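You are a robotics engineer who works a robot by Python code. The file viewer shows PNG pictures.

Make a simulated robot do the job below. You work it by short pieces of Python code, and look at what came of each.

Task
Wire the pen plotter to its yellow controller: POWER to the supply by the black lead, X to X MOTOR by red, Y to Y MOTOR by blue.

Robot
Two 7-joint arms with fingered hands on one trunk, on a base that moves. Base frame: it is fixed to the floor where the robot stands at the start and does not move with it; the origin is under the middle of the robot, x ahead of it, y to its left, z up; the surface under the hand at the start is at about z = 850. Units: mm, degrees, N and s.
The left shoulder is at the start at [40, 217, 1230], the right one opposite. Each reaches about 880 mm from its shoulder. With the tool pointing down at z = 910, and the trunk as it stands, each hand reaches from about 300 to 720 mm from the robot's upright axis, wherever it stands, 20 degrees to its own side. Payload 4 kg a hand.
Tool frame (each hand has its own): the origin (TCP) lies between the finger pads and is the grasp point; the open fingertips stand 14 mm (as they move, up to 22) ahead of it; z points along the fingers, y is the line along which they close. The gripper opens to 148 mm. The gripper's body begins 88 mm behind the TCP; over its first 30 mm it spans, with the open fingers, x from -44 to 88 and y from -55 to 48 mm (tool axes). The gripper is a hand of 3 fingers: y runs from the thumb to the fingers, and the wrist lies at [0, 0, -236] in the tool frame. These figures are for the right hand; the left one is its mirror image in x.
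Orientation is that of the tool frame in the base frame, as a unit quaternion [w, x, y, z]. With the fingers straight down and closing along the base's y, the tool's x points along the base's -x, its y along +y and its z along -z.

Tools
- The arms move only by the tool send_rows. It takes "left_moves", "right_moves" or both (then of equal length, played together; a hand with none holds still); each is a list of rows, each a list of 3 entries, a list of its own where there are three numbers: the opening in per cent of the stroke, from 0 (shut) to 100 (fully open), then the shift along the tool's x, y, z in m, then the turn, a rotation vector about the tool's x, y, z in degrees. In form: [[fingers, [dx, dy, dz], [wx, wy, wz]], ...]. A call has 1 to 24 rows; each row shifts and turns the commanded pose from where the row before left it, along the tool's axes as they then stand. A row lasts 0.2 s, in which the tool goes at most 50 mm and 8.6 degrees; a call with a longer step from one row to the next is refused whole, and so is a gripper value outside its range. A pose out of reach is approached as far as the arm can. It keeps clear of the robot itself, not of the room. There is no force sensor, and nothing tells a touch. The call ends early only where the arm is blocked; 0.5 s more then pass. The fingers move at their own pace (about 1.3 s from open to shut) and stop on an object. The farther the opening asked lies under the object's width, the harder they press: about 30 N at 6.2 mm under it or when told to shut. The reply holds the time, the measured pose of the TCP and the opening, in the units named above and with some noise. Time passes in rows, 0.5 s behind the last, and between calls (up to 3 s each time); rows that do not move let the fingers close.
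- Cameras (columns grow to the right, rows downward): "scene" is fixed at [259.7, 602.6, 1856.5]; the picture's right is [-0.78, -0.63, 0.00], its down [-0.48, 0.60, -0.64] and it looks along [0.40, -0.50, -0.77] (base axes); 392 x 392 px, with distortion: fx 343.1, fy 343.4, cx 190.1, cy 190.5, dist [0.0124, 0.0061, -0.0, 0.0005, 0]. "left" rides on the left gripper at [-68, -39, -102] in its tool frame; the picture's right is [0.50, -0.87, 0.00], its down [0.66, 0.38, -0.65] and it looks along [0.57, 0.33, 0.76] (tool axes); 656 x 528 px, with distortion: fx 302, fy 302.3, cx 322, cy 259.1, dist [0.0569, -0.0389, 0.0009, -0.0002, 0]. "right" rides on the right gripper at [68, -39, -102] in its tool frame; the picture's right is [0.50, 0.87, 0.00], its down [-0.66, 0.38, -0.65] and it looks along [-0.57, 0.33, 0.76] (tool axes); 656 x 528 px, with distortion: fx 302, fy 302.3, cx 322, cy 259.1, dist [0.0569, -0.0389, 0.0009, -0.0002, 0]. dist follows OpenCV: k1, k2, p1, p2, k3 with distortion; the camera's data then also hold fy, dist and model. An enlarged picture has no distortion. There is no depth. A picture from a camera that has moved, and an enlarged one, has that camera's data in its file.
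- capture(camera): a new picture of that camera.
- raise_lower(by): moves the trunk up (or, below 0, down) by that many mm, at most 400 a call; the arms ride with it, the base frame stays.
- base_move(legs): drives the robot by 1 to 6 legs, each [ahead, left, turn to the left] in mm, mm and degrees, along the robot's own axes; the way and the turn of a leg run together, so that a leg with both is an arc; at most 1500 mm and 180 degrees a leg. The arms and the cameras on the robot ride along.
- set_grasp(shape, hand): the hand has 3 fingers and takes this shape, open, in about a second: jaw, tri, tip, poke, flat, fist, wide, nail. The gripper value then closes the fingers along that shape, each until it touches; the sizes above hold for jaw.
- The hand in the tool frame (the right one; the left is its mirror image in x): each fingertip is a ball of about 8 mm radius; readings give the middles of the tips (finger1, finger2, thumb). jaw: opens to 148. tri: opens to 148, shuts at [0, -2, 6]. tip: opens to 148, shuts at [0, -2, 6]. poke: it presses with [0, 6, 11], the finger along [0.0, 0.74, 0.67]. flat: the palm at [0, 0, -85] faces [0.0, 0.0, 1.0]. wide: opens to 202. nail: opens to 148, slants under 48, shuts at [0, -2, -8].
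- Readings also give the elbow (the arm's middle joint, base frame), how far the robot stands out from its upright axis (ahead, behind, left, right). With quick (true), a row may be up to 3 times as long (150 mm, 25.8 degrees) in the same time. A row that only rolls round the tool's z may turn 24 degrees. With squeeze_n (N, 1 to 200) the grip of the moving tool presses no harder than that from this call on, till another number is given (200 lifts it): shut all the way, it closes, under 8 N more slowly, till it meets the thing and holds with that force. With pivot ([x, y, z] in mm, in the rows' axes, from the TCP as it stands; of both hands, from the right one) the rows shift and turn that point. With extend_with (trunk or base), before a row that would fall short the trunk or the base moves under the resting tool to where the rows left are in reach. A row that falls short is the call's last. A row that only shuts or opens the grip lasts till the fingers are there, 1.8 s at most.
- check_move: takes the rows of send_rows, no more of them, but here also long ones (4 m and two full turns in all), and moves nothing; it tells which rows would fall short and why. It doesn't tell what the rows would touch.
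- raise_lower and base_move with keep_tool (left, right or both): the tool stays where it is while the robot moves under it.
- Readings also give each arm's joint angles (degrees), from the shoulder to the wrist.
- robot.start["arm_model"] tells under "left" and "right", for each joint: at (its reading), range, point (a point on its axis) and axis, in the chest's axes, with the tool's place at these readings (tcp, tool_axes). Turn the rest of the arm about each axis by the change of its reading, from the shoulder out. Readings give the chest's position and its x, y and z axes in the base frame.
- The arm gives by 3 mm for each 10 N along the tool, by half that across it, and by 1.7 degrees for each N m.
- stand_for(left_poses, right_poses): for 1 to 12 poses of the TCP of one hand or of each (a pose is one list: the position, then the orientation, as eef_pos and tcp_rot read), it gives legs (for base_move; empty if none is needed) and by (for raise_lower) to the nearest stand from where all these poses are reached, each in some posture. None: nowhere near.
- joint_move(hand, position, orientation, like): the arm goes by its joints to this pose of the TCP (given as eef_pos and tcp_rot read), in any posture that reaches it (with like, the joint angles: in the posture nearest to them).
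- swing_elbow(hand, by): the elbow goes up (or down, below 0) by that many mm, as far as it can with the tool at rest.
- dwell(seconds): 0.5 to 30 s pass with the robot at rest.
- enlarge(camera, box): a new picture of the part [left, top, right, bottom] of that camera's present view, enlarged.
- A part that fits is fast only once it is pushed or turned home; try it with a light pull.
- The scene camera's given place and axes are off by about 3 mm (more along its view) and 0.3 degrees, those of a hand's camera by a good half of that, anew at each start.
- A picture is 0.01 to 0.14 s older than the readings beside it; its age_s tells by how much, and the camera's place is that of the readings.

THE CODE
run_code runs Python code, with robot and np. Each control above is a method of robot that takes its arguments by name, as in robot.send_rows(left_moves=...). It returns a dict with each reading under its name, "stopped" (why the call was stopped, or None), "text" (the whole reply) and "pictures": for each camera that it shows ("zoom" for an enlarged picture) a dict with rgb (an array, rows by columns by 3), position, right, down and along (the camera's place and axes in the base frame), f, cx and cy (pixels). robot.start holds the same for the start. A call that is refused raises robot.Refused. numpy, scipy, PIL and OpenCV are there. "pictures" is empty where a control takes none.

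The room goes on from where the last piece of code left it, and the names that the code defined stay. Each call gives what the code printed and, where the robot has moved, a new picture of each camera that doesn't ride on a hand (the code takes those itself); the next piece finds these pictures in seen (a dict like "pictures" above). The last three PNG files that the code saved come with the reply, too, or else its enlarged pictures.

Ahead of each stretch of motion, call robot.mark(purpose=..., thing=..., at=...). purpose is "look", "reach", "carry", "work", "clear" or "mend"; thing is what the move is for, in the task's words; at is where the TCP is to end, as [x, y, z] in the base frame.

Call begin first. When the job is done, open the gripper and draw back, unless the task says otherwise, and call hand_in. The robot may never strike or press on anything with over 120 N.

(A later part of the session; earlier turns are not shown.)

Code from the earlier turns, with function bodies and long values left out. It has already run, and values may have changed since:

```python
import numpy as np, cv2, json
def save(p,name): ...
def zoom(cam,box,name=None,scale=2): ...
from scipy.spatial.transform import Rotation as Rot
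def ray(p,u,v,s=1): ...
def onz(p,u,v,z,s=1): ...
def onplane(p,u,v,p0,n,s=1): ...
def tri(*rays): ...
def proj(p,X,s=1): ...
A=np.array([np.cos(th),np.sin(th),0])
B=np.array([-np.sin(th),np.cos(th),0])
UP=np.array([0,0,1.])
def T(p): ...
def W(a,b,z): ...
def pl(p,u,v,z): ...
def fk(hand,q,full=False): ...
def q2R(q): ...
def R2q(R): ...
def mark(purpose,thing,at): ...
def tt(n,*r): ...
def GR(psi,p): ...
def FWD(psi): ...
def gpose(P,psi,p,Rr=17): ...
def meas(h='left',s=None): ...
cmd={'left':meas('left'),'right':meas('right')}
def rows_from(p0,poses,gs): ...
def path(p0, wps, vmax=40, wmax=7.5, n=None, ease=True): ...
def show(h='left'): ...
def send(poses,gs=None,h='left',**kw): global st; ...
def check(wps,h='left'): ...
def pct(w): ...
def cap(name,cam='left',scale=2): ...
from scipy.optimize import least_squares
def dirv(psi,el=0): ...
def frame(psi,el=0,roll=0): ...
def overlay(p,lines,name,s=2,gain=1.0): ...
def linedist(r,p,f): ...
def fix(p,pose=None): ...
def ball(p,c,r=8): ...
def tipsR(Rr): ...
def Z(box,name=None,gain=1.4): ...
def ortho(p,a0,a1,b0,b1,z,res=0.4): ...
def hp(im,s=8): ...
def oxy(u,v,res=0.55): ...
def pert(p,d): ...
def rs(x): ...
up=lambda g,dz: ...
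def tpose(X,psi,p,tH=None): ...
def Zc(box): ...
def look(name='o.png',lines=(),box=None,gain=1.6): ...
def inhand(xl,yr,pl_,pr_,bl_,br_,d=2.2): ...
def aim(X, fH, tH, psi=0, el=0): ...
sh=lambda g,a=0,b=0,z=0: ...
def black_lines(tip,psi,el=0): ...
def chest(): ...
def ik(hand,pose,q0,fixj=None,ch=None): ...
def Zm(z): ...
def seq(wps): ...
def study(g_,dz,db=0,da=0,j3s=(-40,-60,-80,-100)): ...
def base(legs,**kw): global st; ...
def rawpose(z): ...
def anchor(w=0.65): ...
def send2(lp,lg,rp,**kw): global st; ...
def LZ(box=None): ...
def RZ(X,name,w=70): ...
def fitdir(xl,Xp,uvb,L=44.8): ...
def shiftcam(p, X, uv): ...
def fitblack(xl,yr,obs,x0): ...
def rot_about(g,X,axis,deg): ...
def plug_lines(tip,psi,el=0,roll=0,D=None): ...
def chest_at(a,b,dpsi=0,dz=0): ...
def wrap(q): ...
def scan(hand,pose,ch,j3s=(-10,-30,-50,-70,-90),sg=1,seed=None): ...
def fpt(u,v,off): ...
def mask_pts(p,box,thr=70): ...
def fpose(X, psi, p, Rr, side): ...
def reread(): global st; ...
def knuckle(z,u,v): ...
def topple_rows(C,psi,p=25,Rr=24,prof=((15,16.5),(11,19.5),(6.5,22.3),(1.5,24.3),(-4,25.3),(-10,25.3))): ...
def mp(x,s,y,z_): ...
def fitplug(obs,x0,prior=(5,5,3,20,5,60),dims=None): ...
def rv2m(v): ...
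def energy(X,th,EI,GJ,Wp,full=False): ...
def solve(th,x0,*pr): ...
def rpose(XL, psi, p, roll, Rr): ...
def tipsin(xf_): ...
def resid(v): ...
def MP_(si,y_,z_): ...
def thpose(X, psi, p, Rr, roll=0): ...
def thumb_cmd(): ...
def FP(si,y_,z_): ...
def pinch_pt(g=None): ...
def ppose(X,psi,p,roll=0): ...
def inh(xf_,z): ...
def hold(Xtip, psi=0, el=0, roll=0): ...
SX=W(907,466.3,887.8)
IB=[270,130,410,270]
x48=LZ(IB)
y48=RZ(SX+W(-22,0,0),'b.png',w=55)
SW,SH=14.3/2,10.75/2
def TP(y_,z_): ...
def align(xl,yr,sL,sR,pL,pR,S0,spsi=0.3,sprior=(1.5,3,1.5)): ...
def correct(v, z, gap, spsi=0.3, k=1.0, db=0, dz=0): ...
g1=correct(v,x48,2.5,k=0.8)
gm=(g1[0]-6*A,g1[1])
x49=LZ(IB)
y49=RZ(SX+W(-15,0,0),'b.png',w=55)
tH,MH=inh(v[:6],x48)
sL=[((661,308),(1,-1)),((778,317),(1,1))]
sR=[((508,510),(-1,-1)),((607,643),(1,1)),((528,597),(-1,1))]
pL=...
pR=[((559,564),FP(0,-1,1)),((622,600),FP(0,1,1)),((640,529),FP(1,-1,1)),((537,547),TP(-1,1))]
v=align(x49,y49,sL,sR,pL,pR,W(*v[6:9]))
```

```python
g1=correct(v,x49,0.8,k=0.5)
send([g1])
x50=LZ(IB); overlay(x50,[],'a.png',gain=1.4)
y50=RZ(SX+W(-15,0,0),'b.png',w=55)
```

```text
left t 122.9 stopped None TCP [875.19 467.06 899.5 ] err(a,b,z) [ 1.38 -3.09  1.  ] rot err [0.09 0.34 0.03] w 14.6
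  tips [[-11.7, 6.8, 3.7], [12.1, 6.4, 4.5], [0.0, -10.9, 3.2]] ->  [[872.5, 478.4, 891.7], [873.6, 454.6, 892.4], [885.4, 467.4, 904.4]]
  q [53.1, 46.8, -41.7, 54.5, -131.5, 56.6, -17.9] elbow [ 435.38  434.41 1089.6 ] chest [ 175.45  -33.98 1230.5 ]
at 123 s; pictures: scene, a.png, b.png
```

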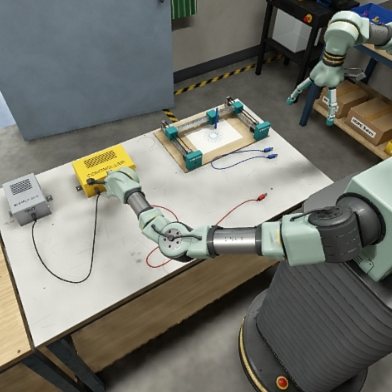

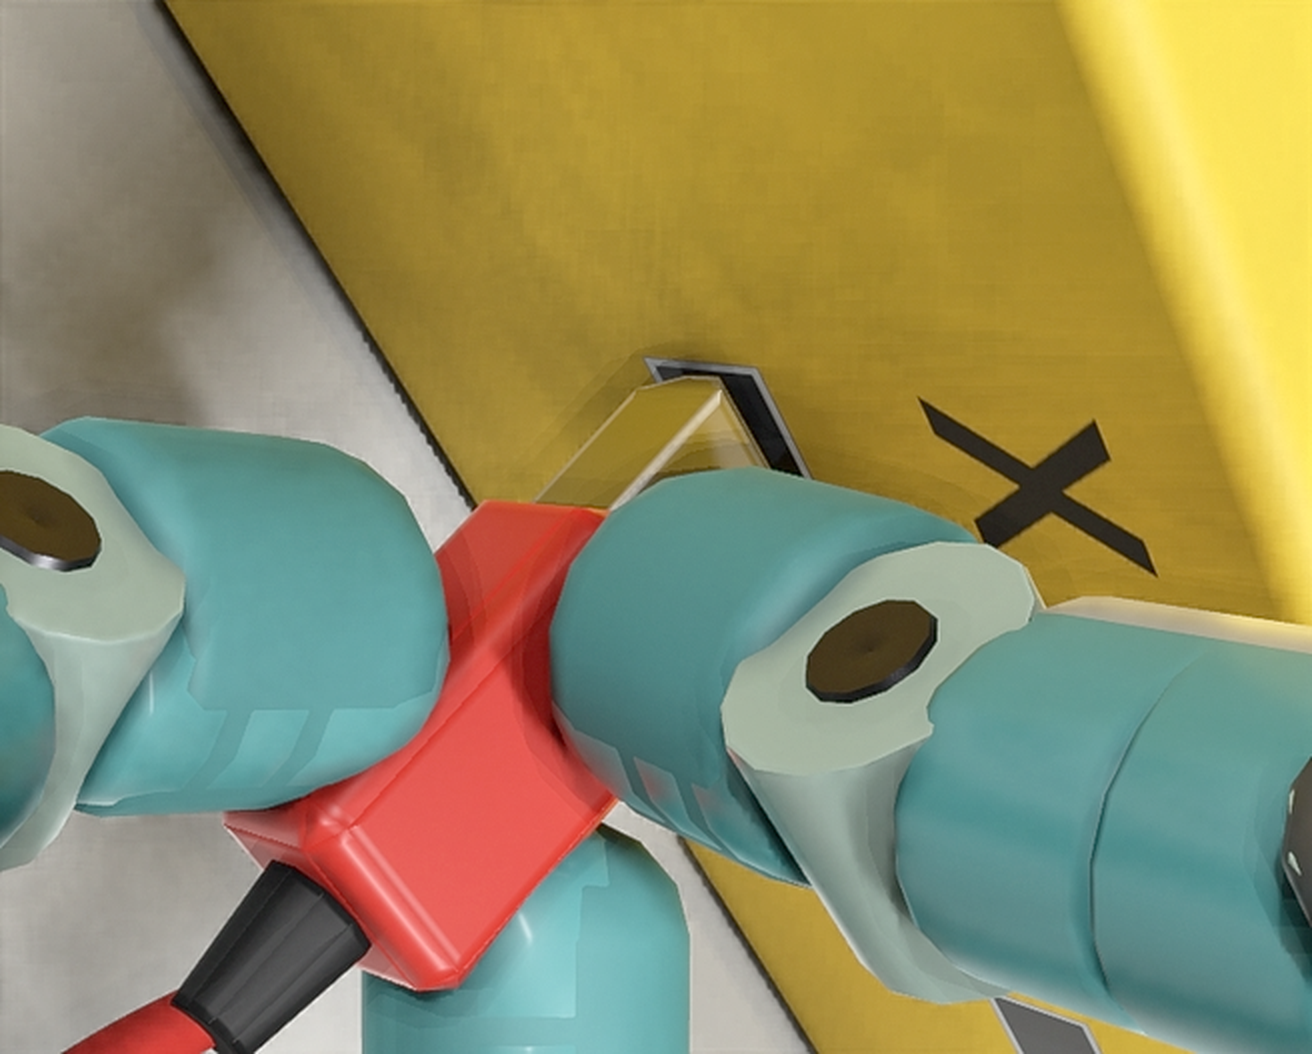

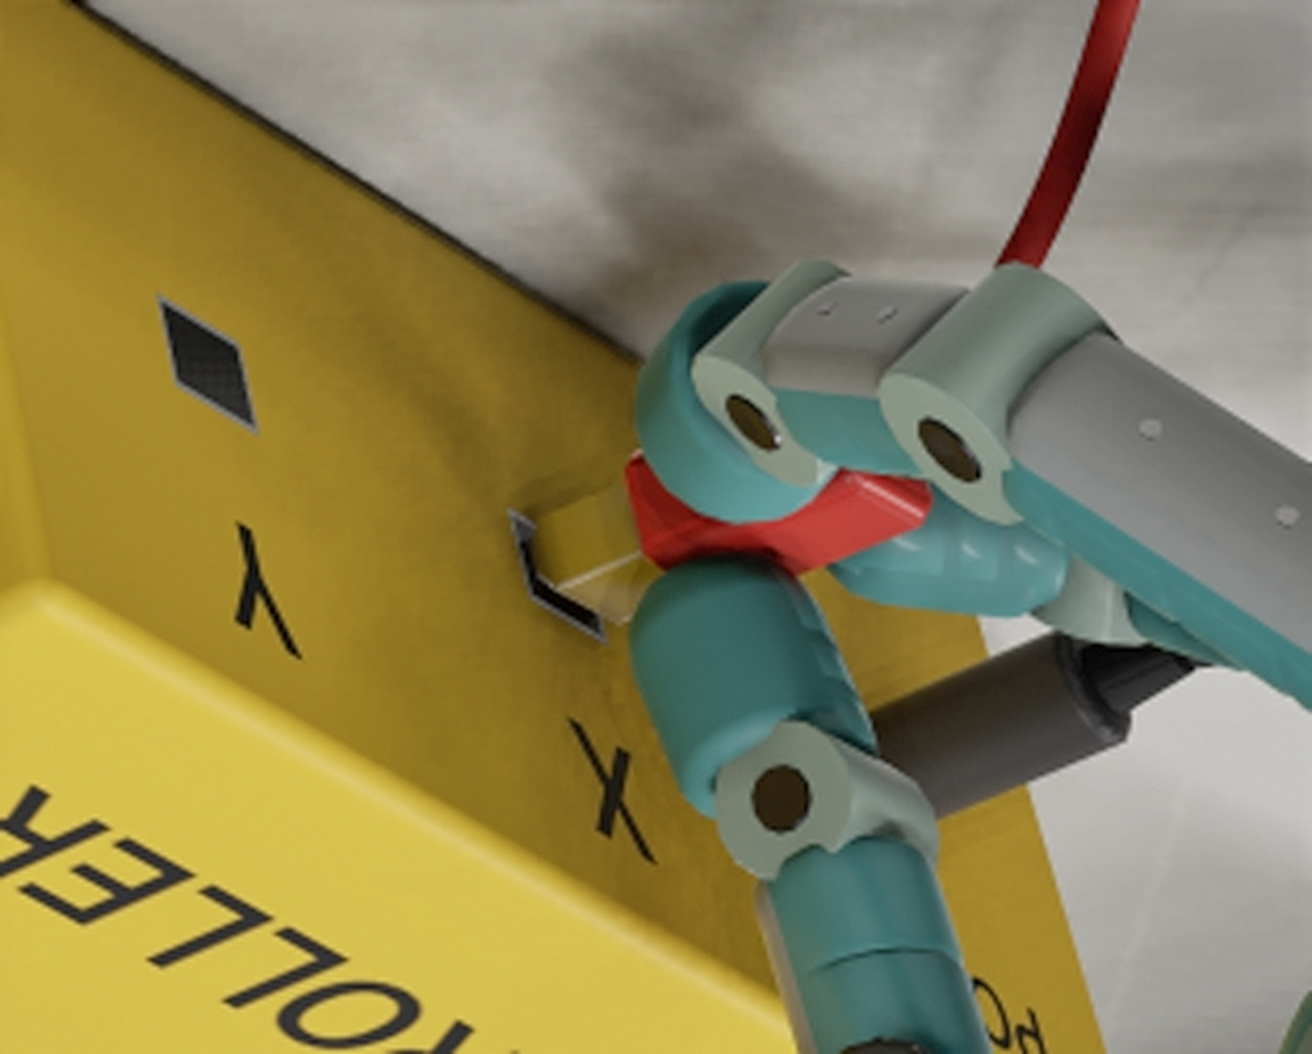

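```python
sL=[((643,357),(1,-1)),((759,367),(1,1))]
pL=[((721,396),FP(0,1,1)),((637,390),FP(0,1,-1)),((688,378),TP(1,-1)),((719,377),TP(1,1)),((196,1033),FP(2,0,0)),((454,972),(38,-5.7,6.1))]
pR=[((560,588),FP(0,-1,1)),((623,624),FP(0,1,1)),((642,553),FP(1,-1,1)),((538,571),TP(-1,1))]
v=align(x50,y50,sL,sR,pL,pR,W(*v[6:9]))
```

```text
plug [906.4 467.4 889.    0.1  -1.2  -0.3] socket [906.9 466.7 888.6] tip - socket [-0.5   0.71  0.37] rms 0.93
  res [1, -1, 0, 0, 2, 5, 2, 4, -5, -5, 2, -1, -1, 5, 1, -7, -3, -7, 1, 4, 2, 3, -2, -2, -1, 1, 3, -3, -1, 4]
at 123 s; pictures: none, as the robot has not moved
```

```python
g0=cmd['left']
send([sh(g0,2.5,-0.6,-0.3),sh(g0,5.5,-0.7,-0.3),sh(g0,8,-0.7,-0.3)],squeeze_n=18)
x51=LZ(IB); overlay(x51,[],'a.png',gain=1.4)
y51=RZ(SX+W(-15,0,0),'b.png',w=55)
```

```text
left t 124.1 stopped None TCP [880.37 468.03 899.  ] err(a,b,z) [-1.44 -1.42  0.8 ] rot err [0.11 0.45 0.14] w 15.4
  tips [[-11.7, 6.8, 3.7], [11.8, 7.5, 4.4], [0.6, -9.3, 2.6]] ->  [[877.6, 479.4, 891.2], [877.9, 455.8, 891.2], [889.0, 467.7, 903.3]]
  q [54.6, 45.4, -42.0, 51.3, -130.9, 56.4, -19.9] elbow [ 443.13  425.34 1095.  ] chest [ 173.9   -34.98 1230.1 ]
at 124 s; pictures: scene, a.png, b.png
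```

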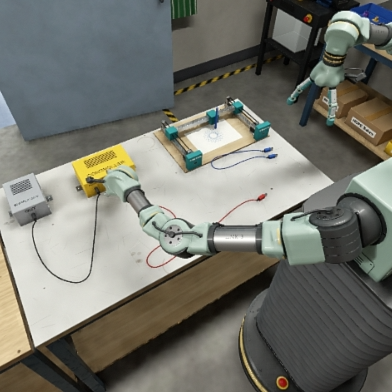

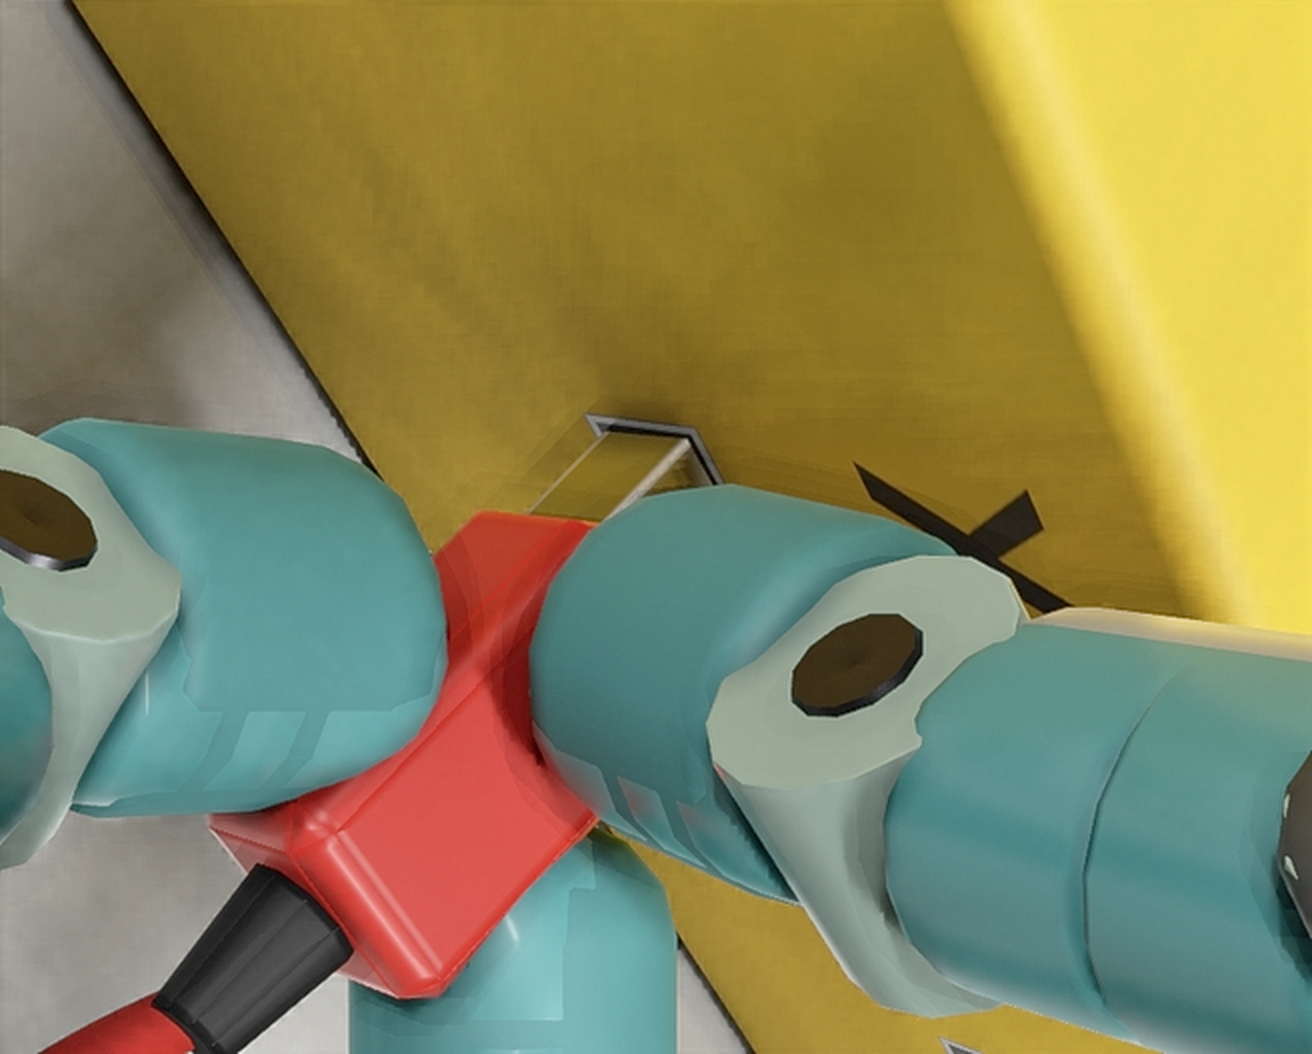

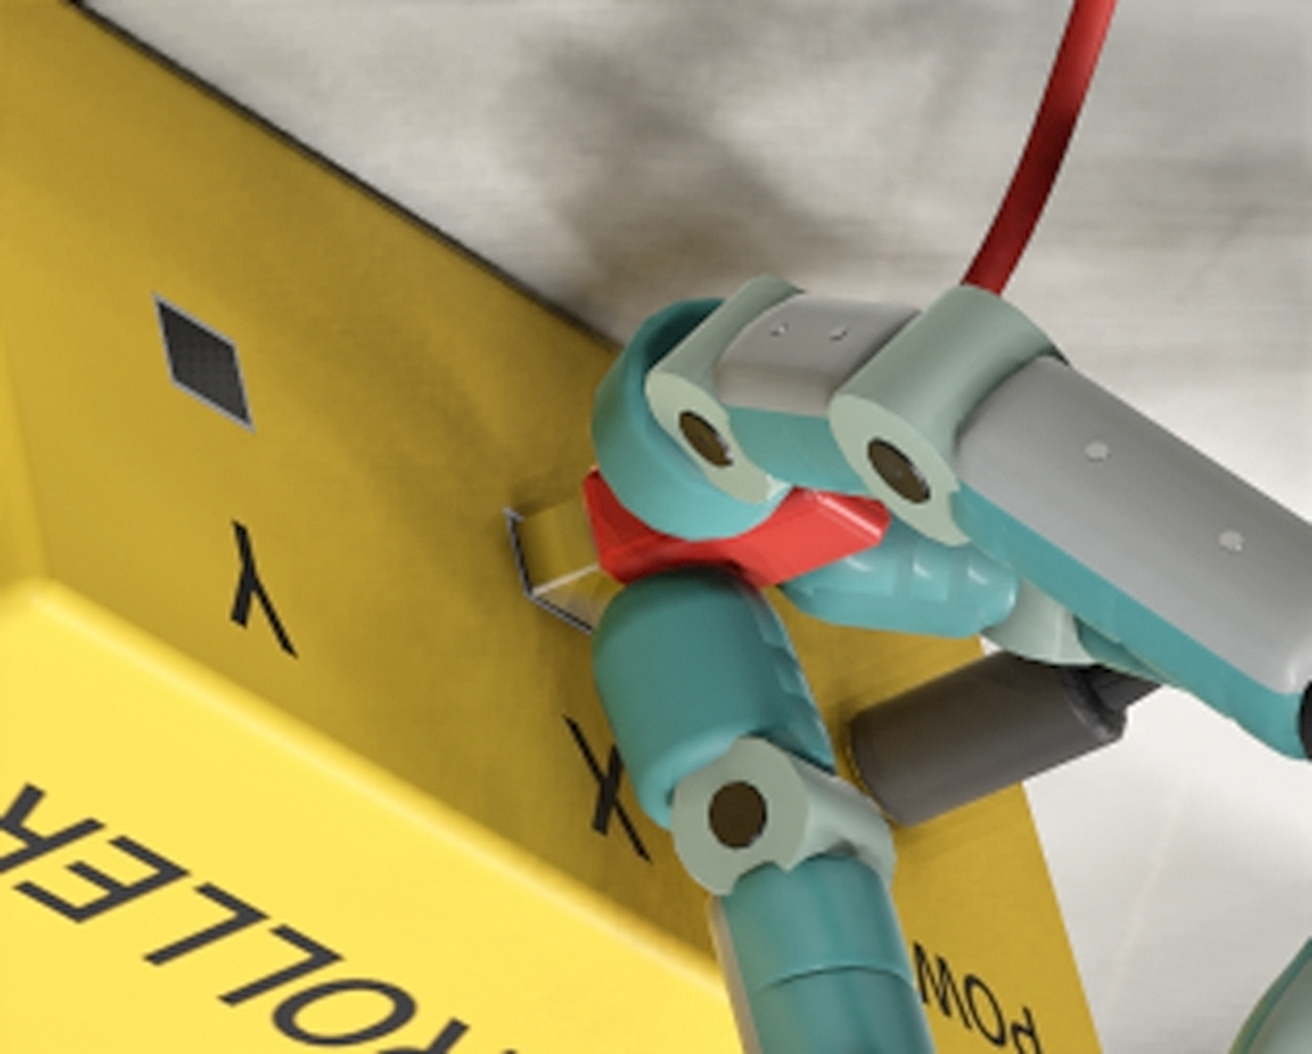

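```python
g0=cmd['left']; Xp=g0[0]+g0[1]@np.array([0,7.8,5.])
ps=[sh(rot_about(g0,Xp,B,-dp),da) for dp,da in [(3,1.5),(7,3),(11,4.5),(14,6)]]
send(ps,squeeze_n=22)
x52=LZ(IB); overlay(x52,[],'a.png',gain=1.4)
y52=RZ(SX+W(-15,0,0),'b.png',w=55)
```

```text
left t 125.5 stopped None TCP [882.02 467.04 895.5 ] err(a,b,z) [-3.55 -2.41 -3.02] rot err [0.05 0.68 0.14] w 15.3
  tips [[-11.7, 6.8, 3.7], [11.8, 7.5, 4.4], [0.2, -7.9, 2.7]] ->  [[881.2, 478.4, 887.3], [881.4, 454.9, 887.4], [888.7, 467.1, 900.5]]
  q [43.0, 46.5, -33.2, 58.6, -127.8, 38.4, -15.6] elbow [ 408.28  434.14 1055.1 ] chest [ 172.81  -34.64 1229.3 ]
at 126 s; pictures: scene, a.png, b.png
```

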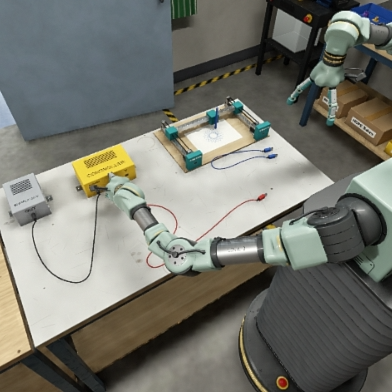

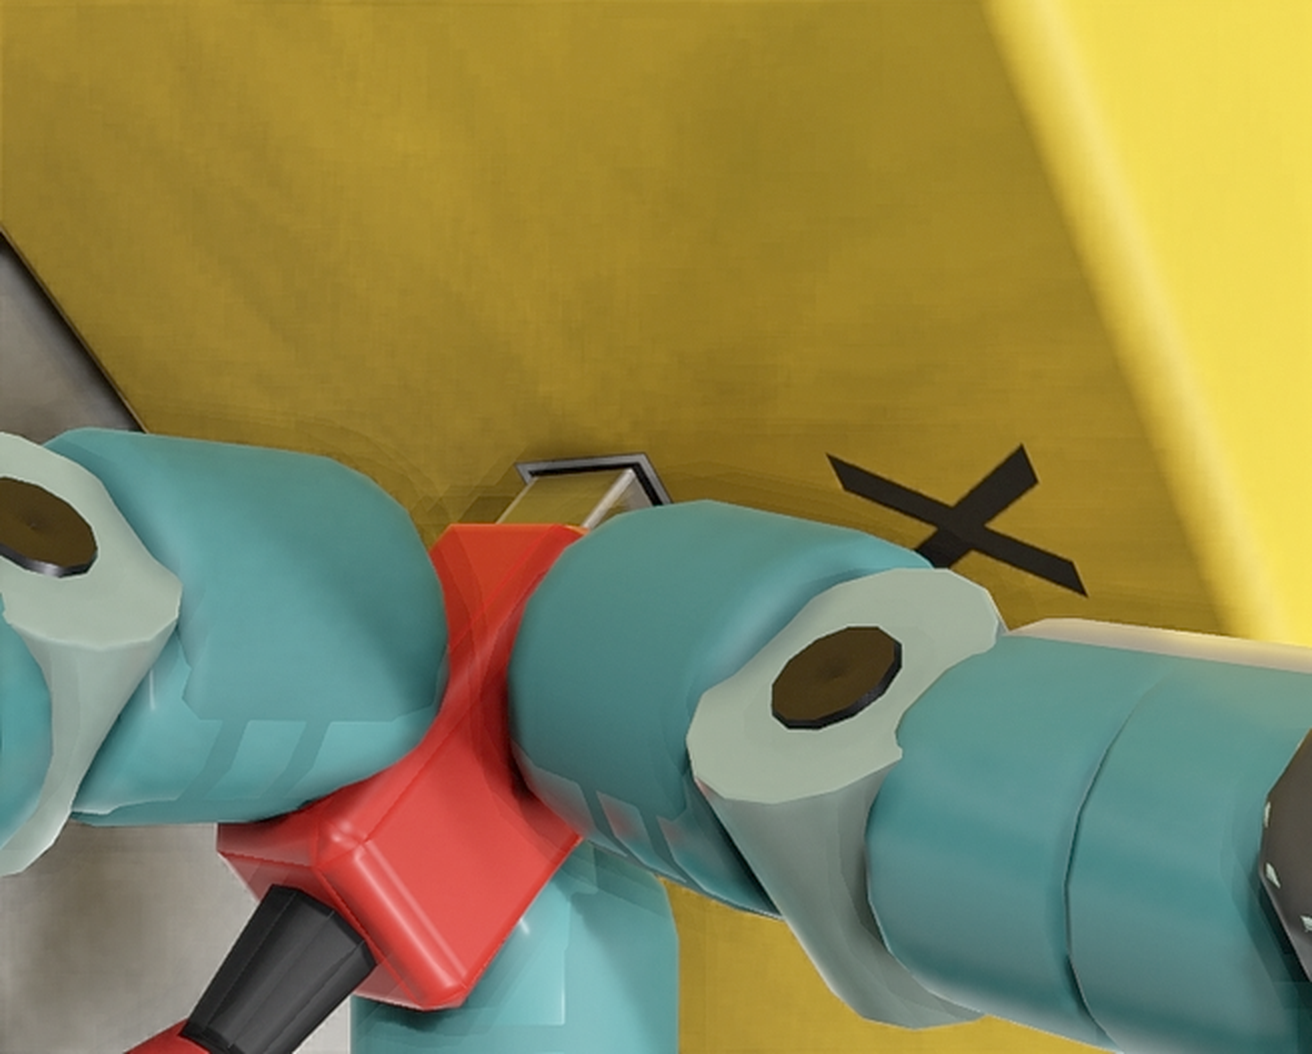

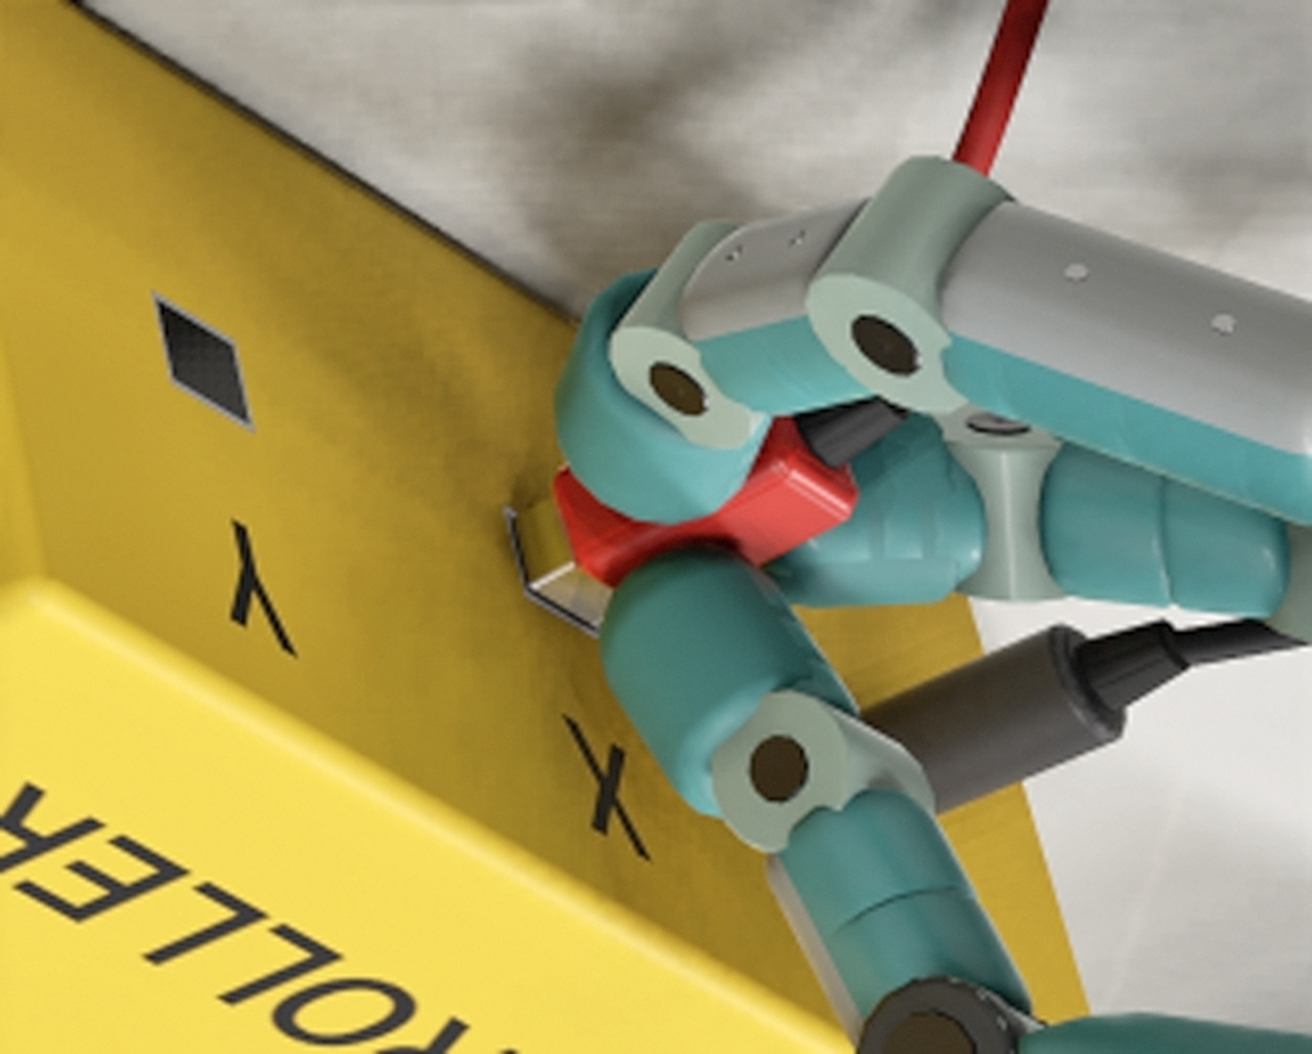

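```python
sL=[((516,464),(1,-1)),((645,453),(1,1))]
sR=[((504,508),(-1,-1)),((523,595),(-1,1))]
pL=[((584,529),FP(1,1,1)),((497,524),FP(1,1,-1)),((362,846),(38,5.7,6.1)),((464,988),(38,-5.7,6.1))]
pR=[((574,565),FP(1,-1,1))]
# the metal's upper left edge meets the socket at (634,469)
Pq,Rq=x52['cmd']
def align2(xl,yr,sL,sR,pL,pR,S0,x0,spsi=0.3):
    ls=np.cross(UP,FWD(spsi)); v0=np.r_[x0,T(S0),0,0]
    def f(v):
        y2=pert(yr,np.r_[v[9]*np.array(yr['right'])+v[10]*np.array(yr['down']),0,0,0]); S=W(*v[6:9]); r=[]
        for p,ss,pp in ((xl,sL,pL),(y2,sR,pR)):
            for uv,(y_,z_) in ss: r+=list((proj(p,S+ls*y_*SW+UP*z_*SH,2)[0]-uv)/2)
            for uv,m in pp: r+=list((proj(p,mp(v,*m),2)[0]-uv)/5)
        f_=dirv(v[3],v[4]); t=W(*v[:3]); q=t-f_*((t-S)@FWD(spsi))/(f_@FWD(spsi))-S
        return np.r_[r,q@ls/0.4,q[2]/0.5,(v-v0)/np.r_[5,3,3,3,8,2,1.5,2,1.5,8,8]]
    so=least_squares(f,v0); v=so.x
    print('plug',v[:6].round(1),'socket',v[6:9].round(1),'tip - socket',(v[:3]-v[6:9]).round(2),'rms',np.sqrt(np.mean(so.fun**2)).round(2)); return v
v2=align2(x52,y52,sL,sR,pL,pR,W(*v[6:9]),[914,467,888.5,0,3,0])
tipsin(v2[:6]); _=inh(v2[:6],x52)
```

```text
plug [914.1 467.5 889.5   0.7   6.5   0.3] socket [906.4 467.1 888.4] tip - socket [7.75 0.35 1.03] rms 0.66
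L plug frame: back 32.8 left 11.3 up 1.4 | level: x 11.3 h 38.9 (axis h 37.4)
R plug frame: back 32.8 left -12.2 up 1.7 | level: x -12.2 h 39.0 (axis h 37.4)
T plug frame: back 24.0 left -0.0 up 13.8 | level: x -0.1 h 52.1 (axis h 38.4)
in hand: tip [ -0.3 -13.2  30. ] f [-0.01 -0.65  0.76] l [-1.   -0.04 -0.04] rel pitch 49.2
at 126 s; pictures: none, as the robot has not moved
```

```python
g0=cmd['left']
send([sh(g0,0.8,0,2.5),sh(g0,2.5,0,4.2),sh(g0,5,0,4.4),sh(g0,7.5,0,4.4)])
x53=LZ(IB); overlay(x53,[],'a.png',gain=1.4)
y53=RZ(SX+W(-15,0,0),'b.png',w=55)
```

```text
left t 126.7 stopped None TCP [889.31 468.68 899.6 ] err(a,b,z) [-3.77 -0.77 -3.32] rot err [0.11 0.95 0.09] w 13.9
  tips [[-11.7, 8.8, 4.6], [12.1, 8.5, 5.2], [0.5, -7.6, 3.2]] ->  [[888.1, 479.9, 889.2], [888.8, 456.1, 890.2], [896.3, 468.4, 904.1]]
  q [44.8, 45.7, -33.8, 56.4, -126.8, 38.9, -17.4] elbow [ 416.07  429.25 1061.5 ] chest [ 172.87  -34.51 1229.3 ]
at 127 s; pictures: scene, a.png, b.png
```

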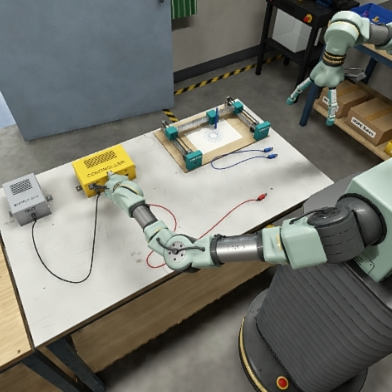

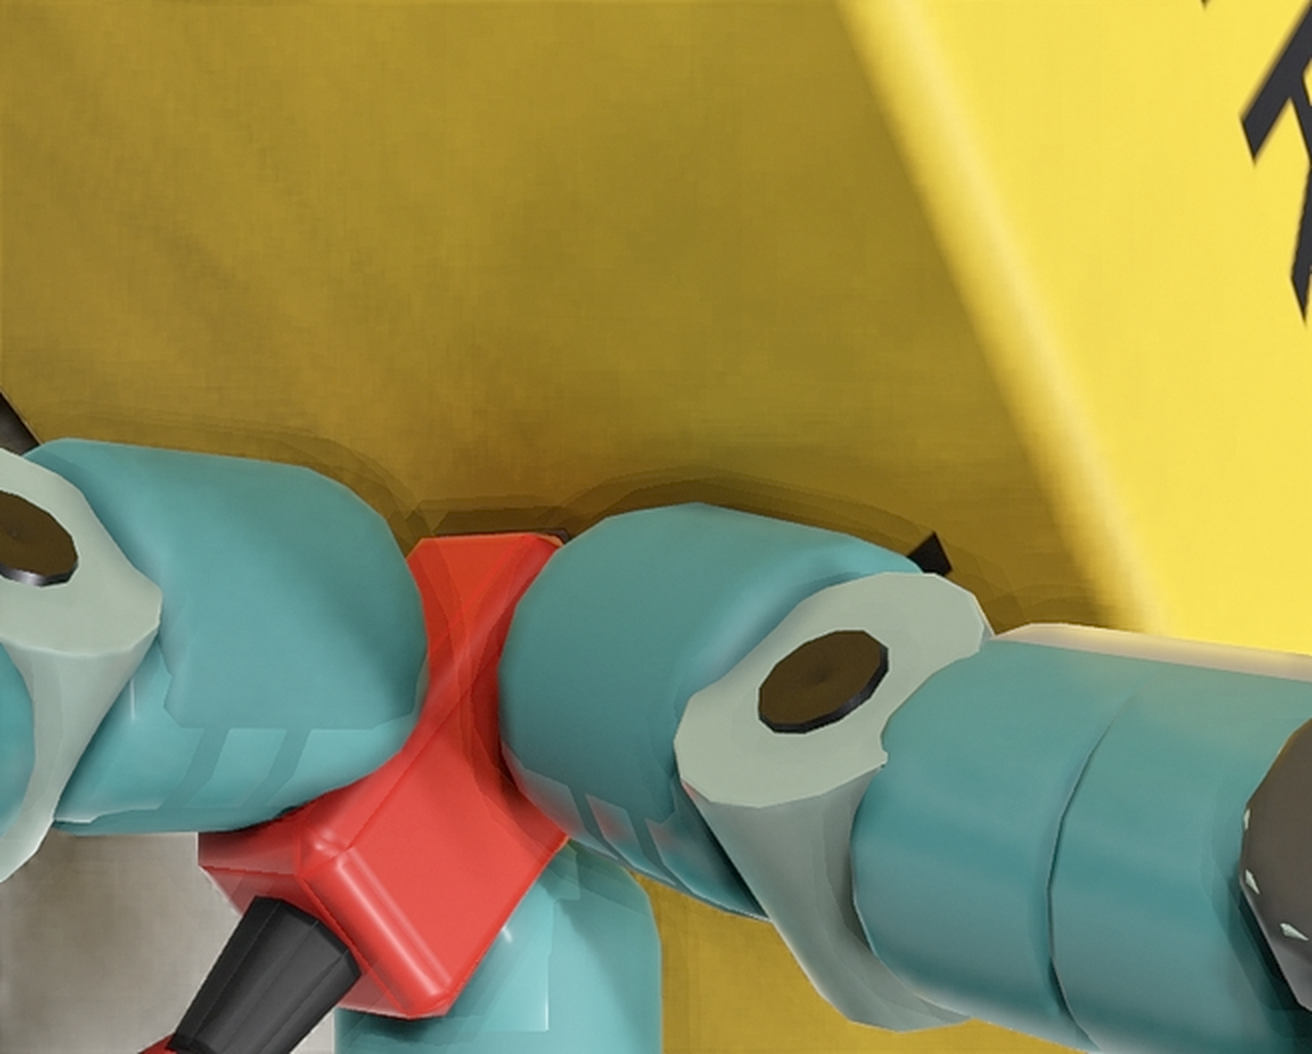

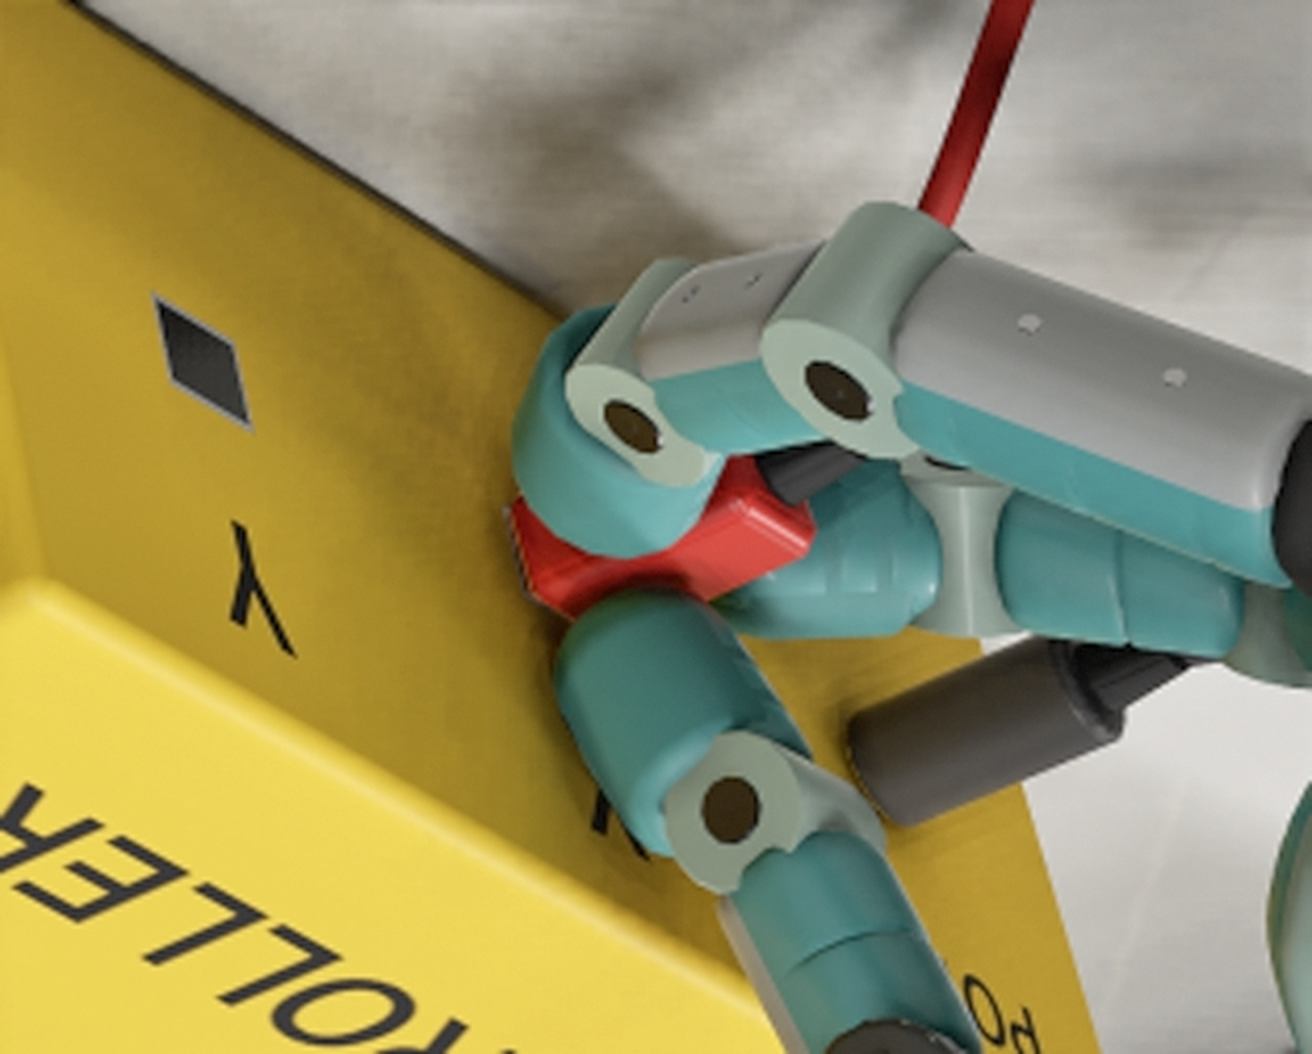

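```python
g0=cmd['left']
send([sh(g0,2.5,0,0)])
x54=LZ([295,175,365,235]); overlay(x54,[],'a.png',gain=1.4)
y54=RZ(SX+W(-15,0,0),'b.png',w=55)
```

```text
left t 127.6 stopped None TCP [890.42 467.71 899.9 ] err(a,b,z) [-5.16 -1.74 -3.02] rot err [-0.03  0.92  0.01] w 16.2
  tips [[-11.7, 6.6, 3.6], [12.8, 6.2, 4.1], [0.3, -1.4, -0.8]] ->  [[889.6, 479.0, 891.9], [890.3, 454.6, 893.1], [890.6, 467.5, 901.5]]
  q [45.3, 45.3, -33.9, 55.5, -126.4, 38.8, -18.3] elbow [ 418.39  429.05 1059.4 ] chest [ 172.55  -34.52 1229.3 ]
at 128 s; pictures: scene, a.png, b.png
```

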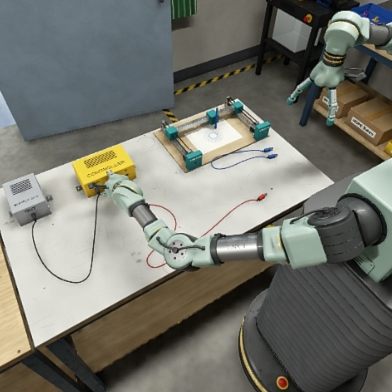

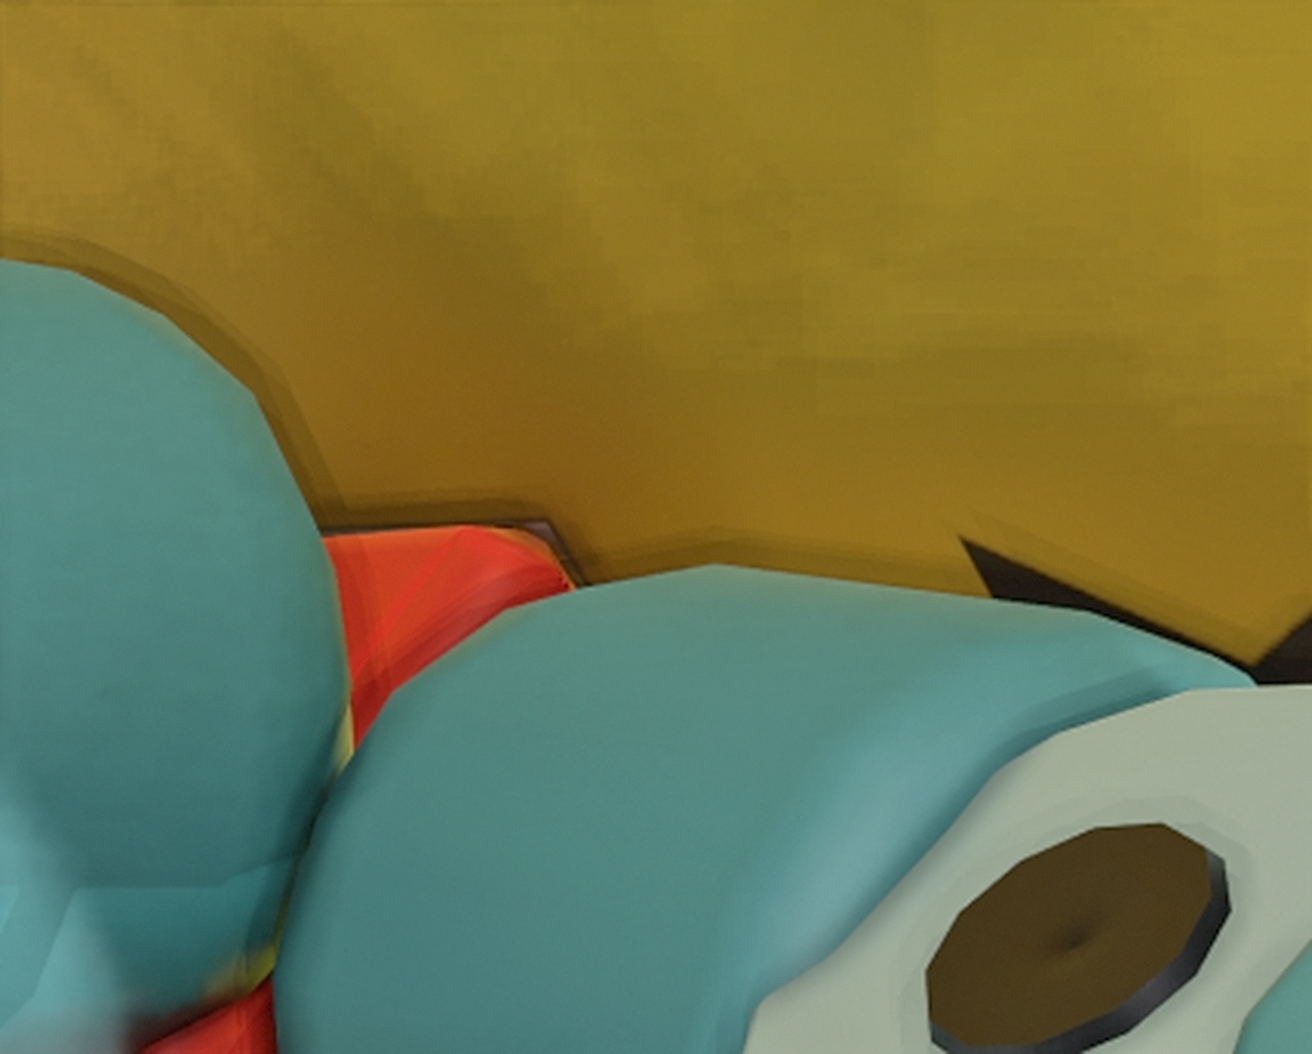

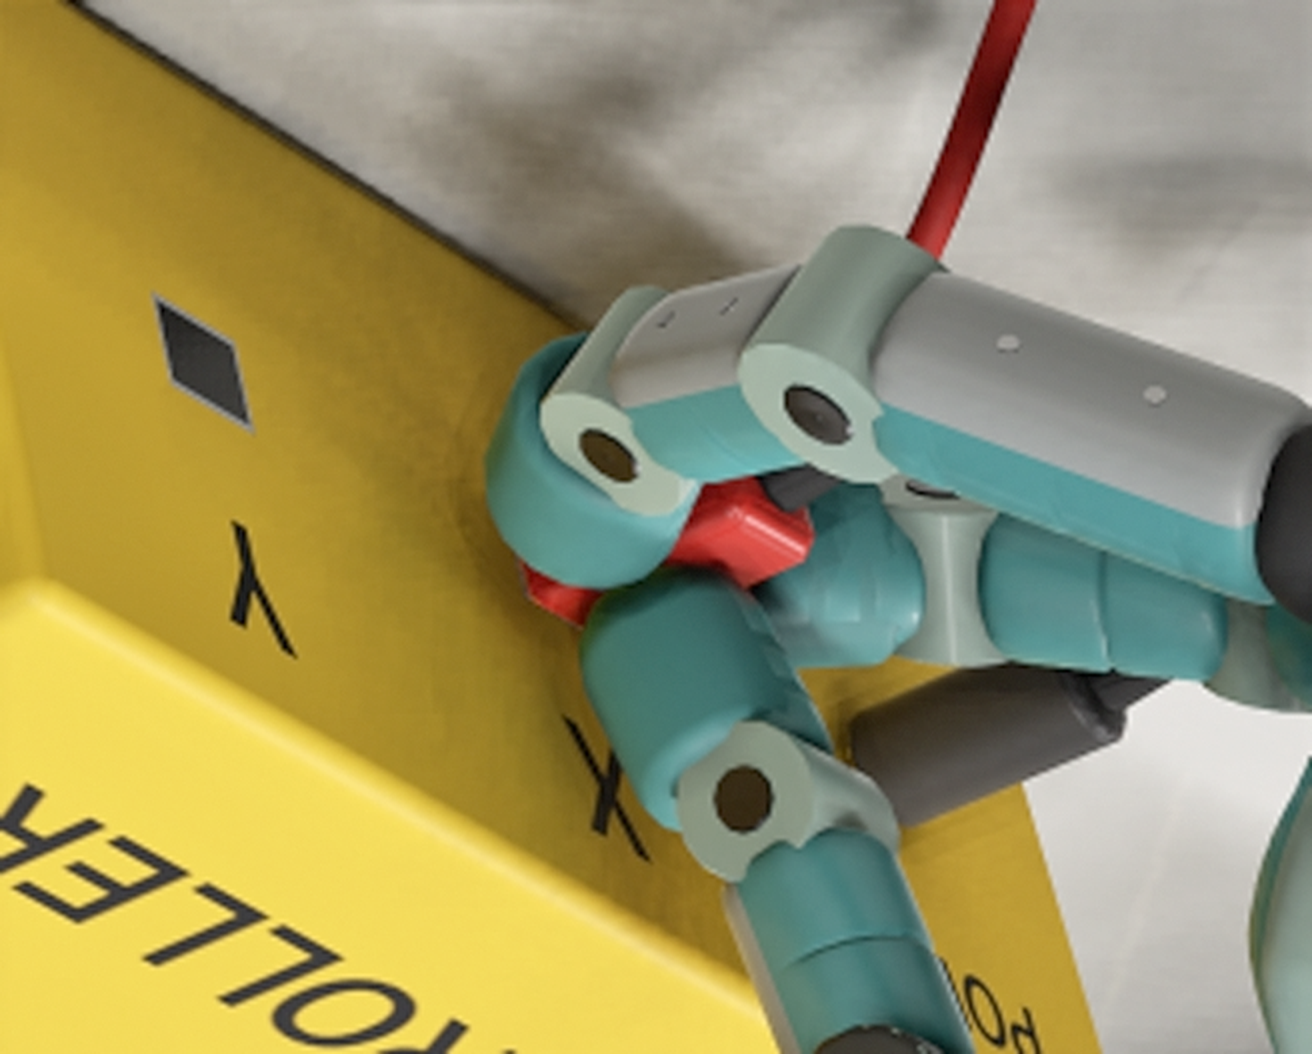

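```python
g0=cmd['left']
send([sh(g0,-4,-0.5,-1.5),sh(g0,-8.5,-1,-2.5)])
x55=LZ([280,160,400,270]); overlay(x55,[],'a.png',gain=1.4)
y55=RZ(SX+W(-15,0,0),'b.png',w=55)
```

```text
left t 128.7 stopped None TCP [889.09 467.54 899.2 ] err(a,b,z) [ 2.02 -0.92 -1.22] rot err [0.06 0.17 0.09] w 14.9
  tips [[-12.6, 6.0, 4.2], [11.9, 6.3, 3.9], [0.5, -4.6, -0.4]] ->  [[889.2, 479.8, 891.3], [888.8, 455.3, 892.3], [891.3, 467.2, 903.3]]
  q [43.7, 46.1, -33.2, 58.0, -127.5, 37.9, -16.0] elbow [ 411.84  433.44 1058.2 ] chest [ 175.    -33.93 1230.  ]
at 129 s; pictures: scene, a.png, b.png
```

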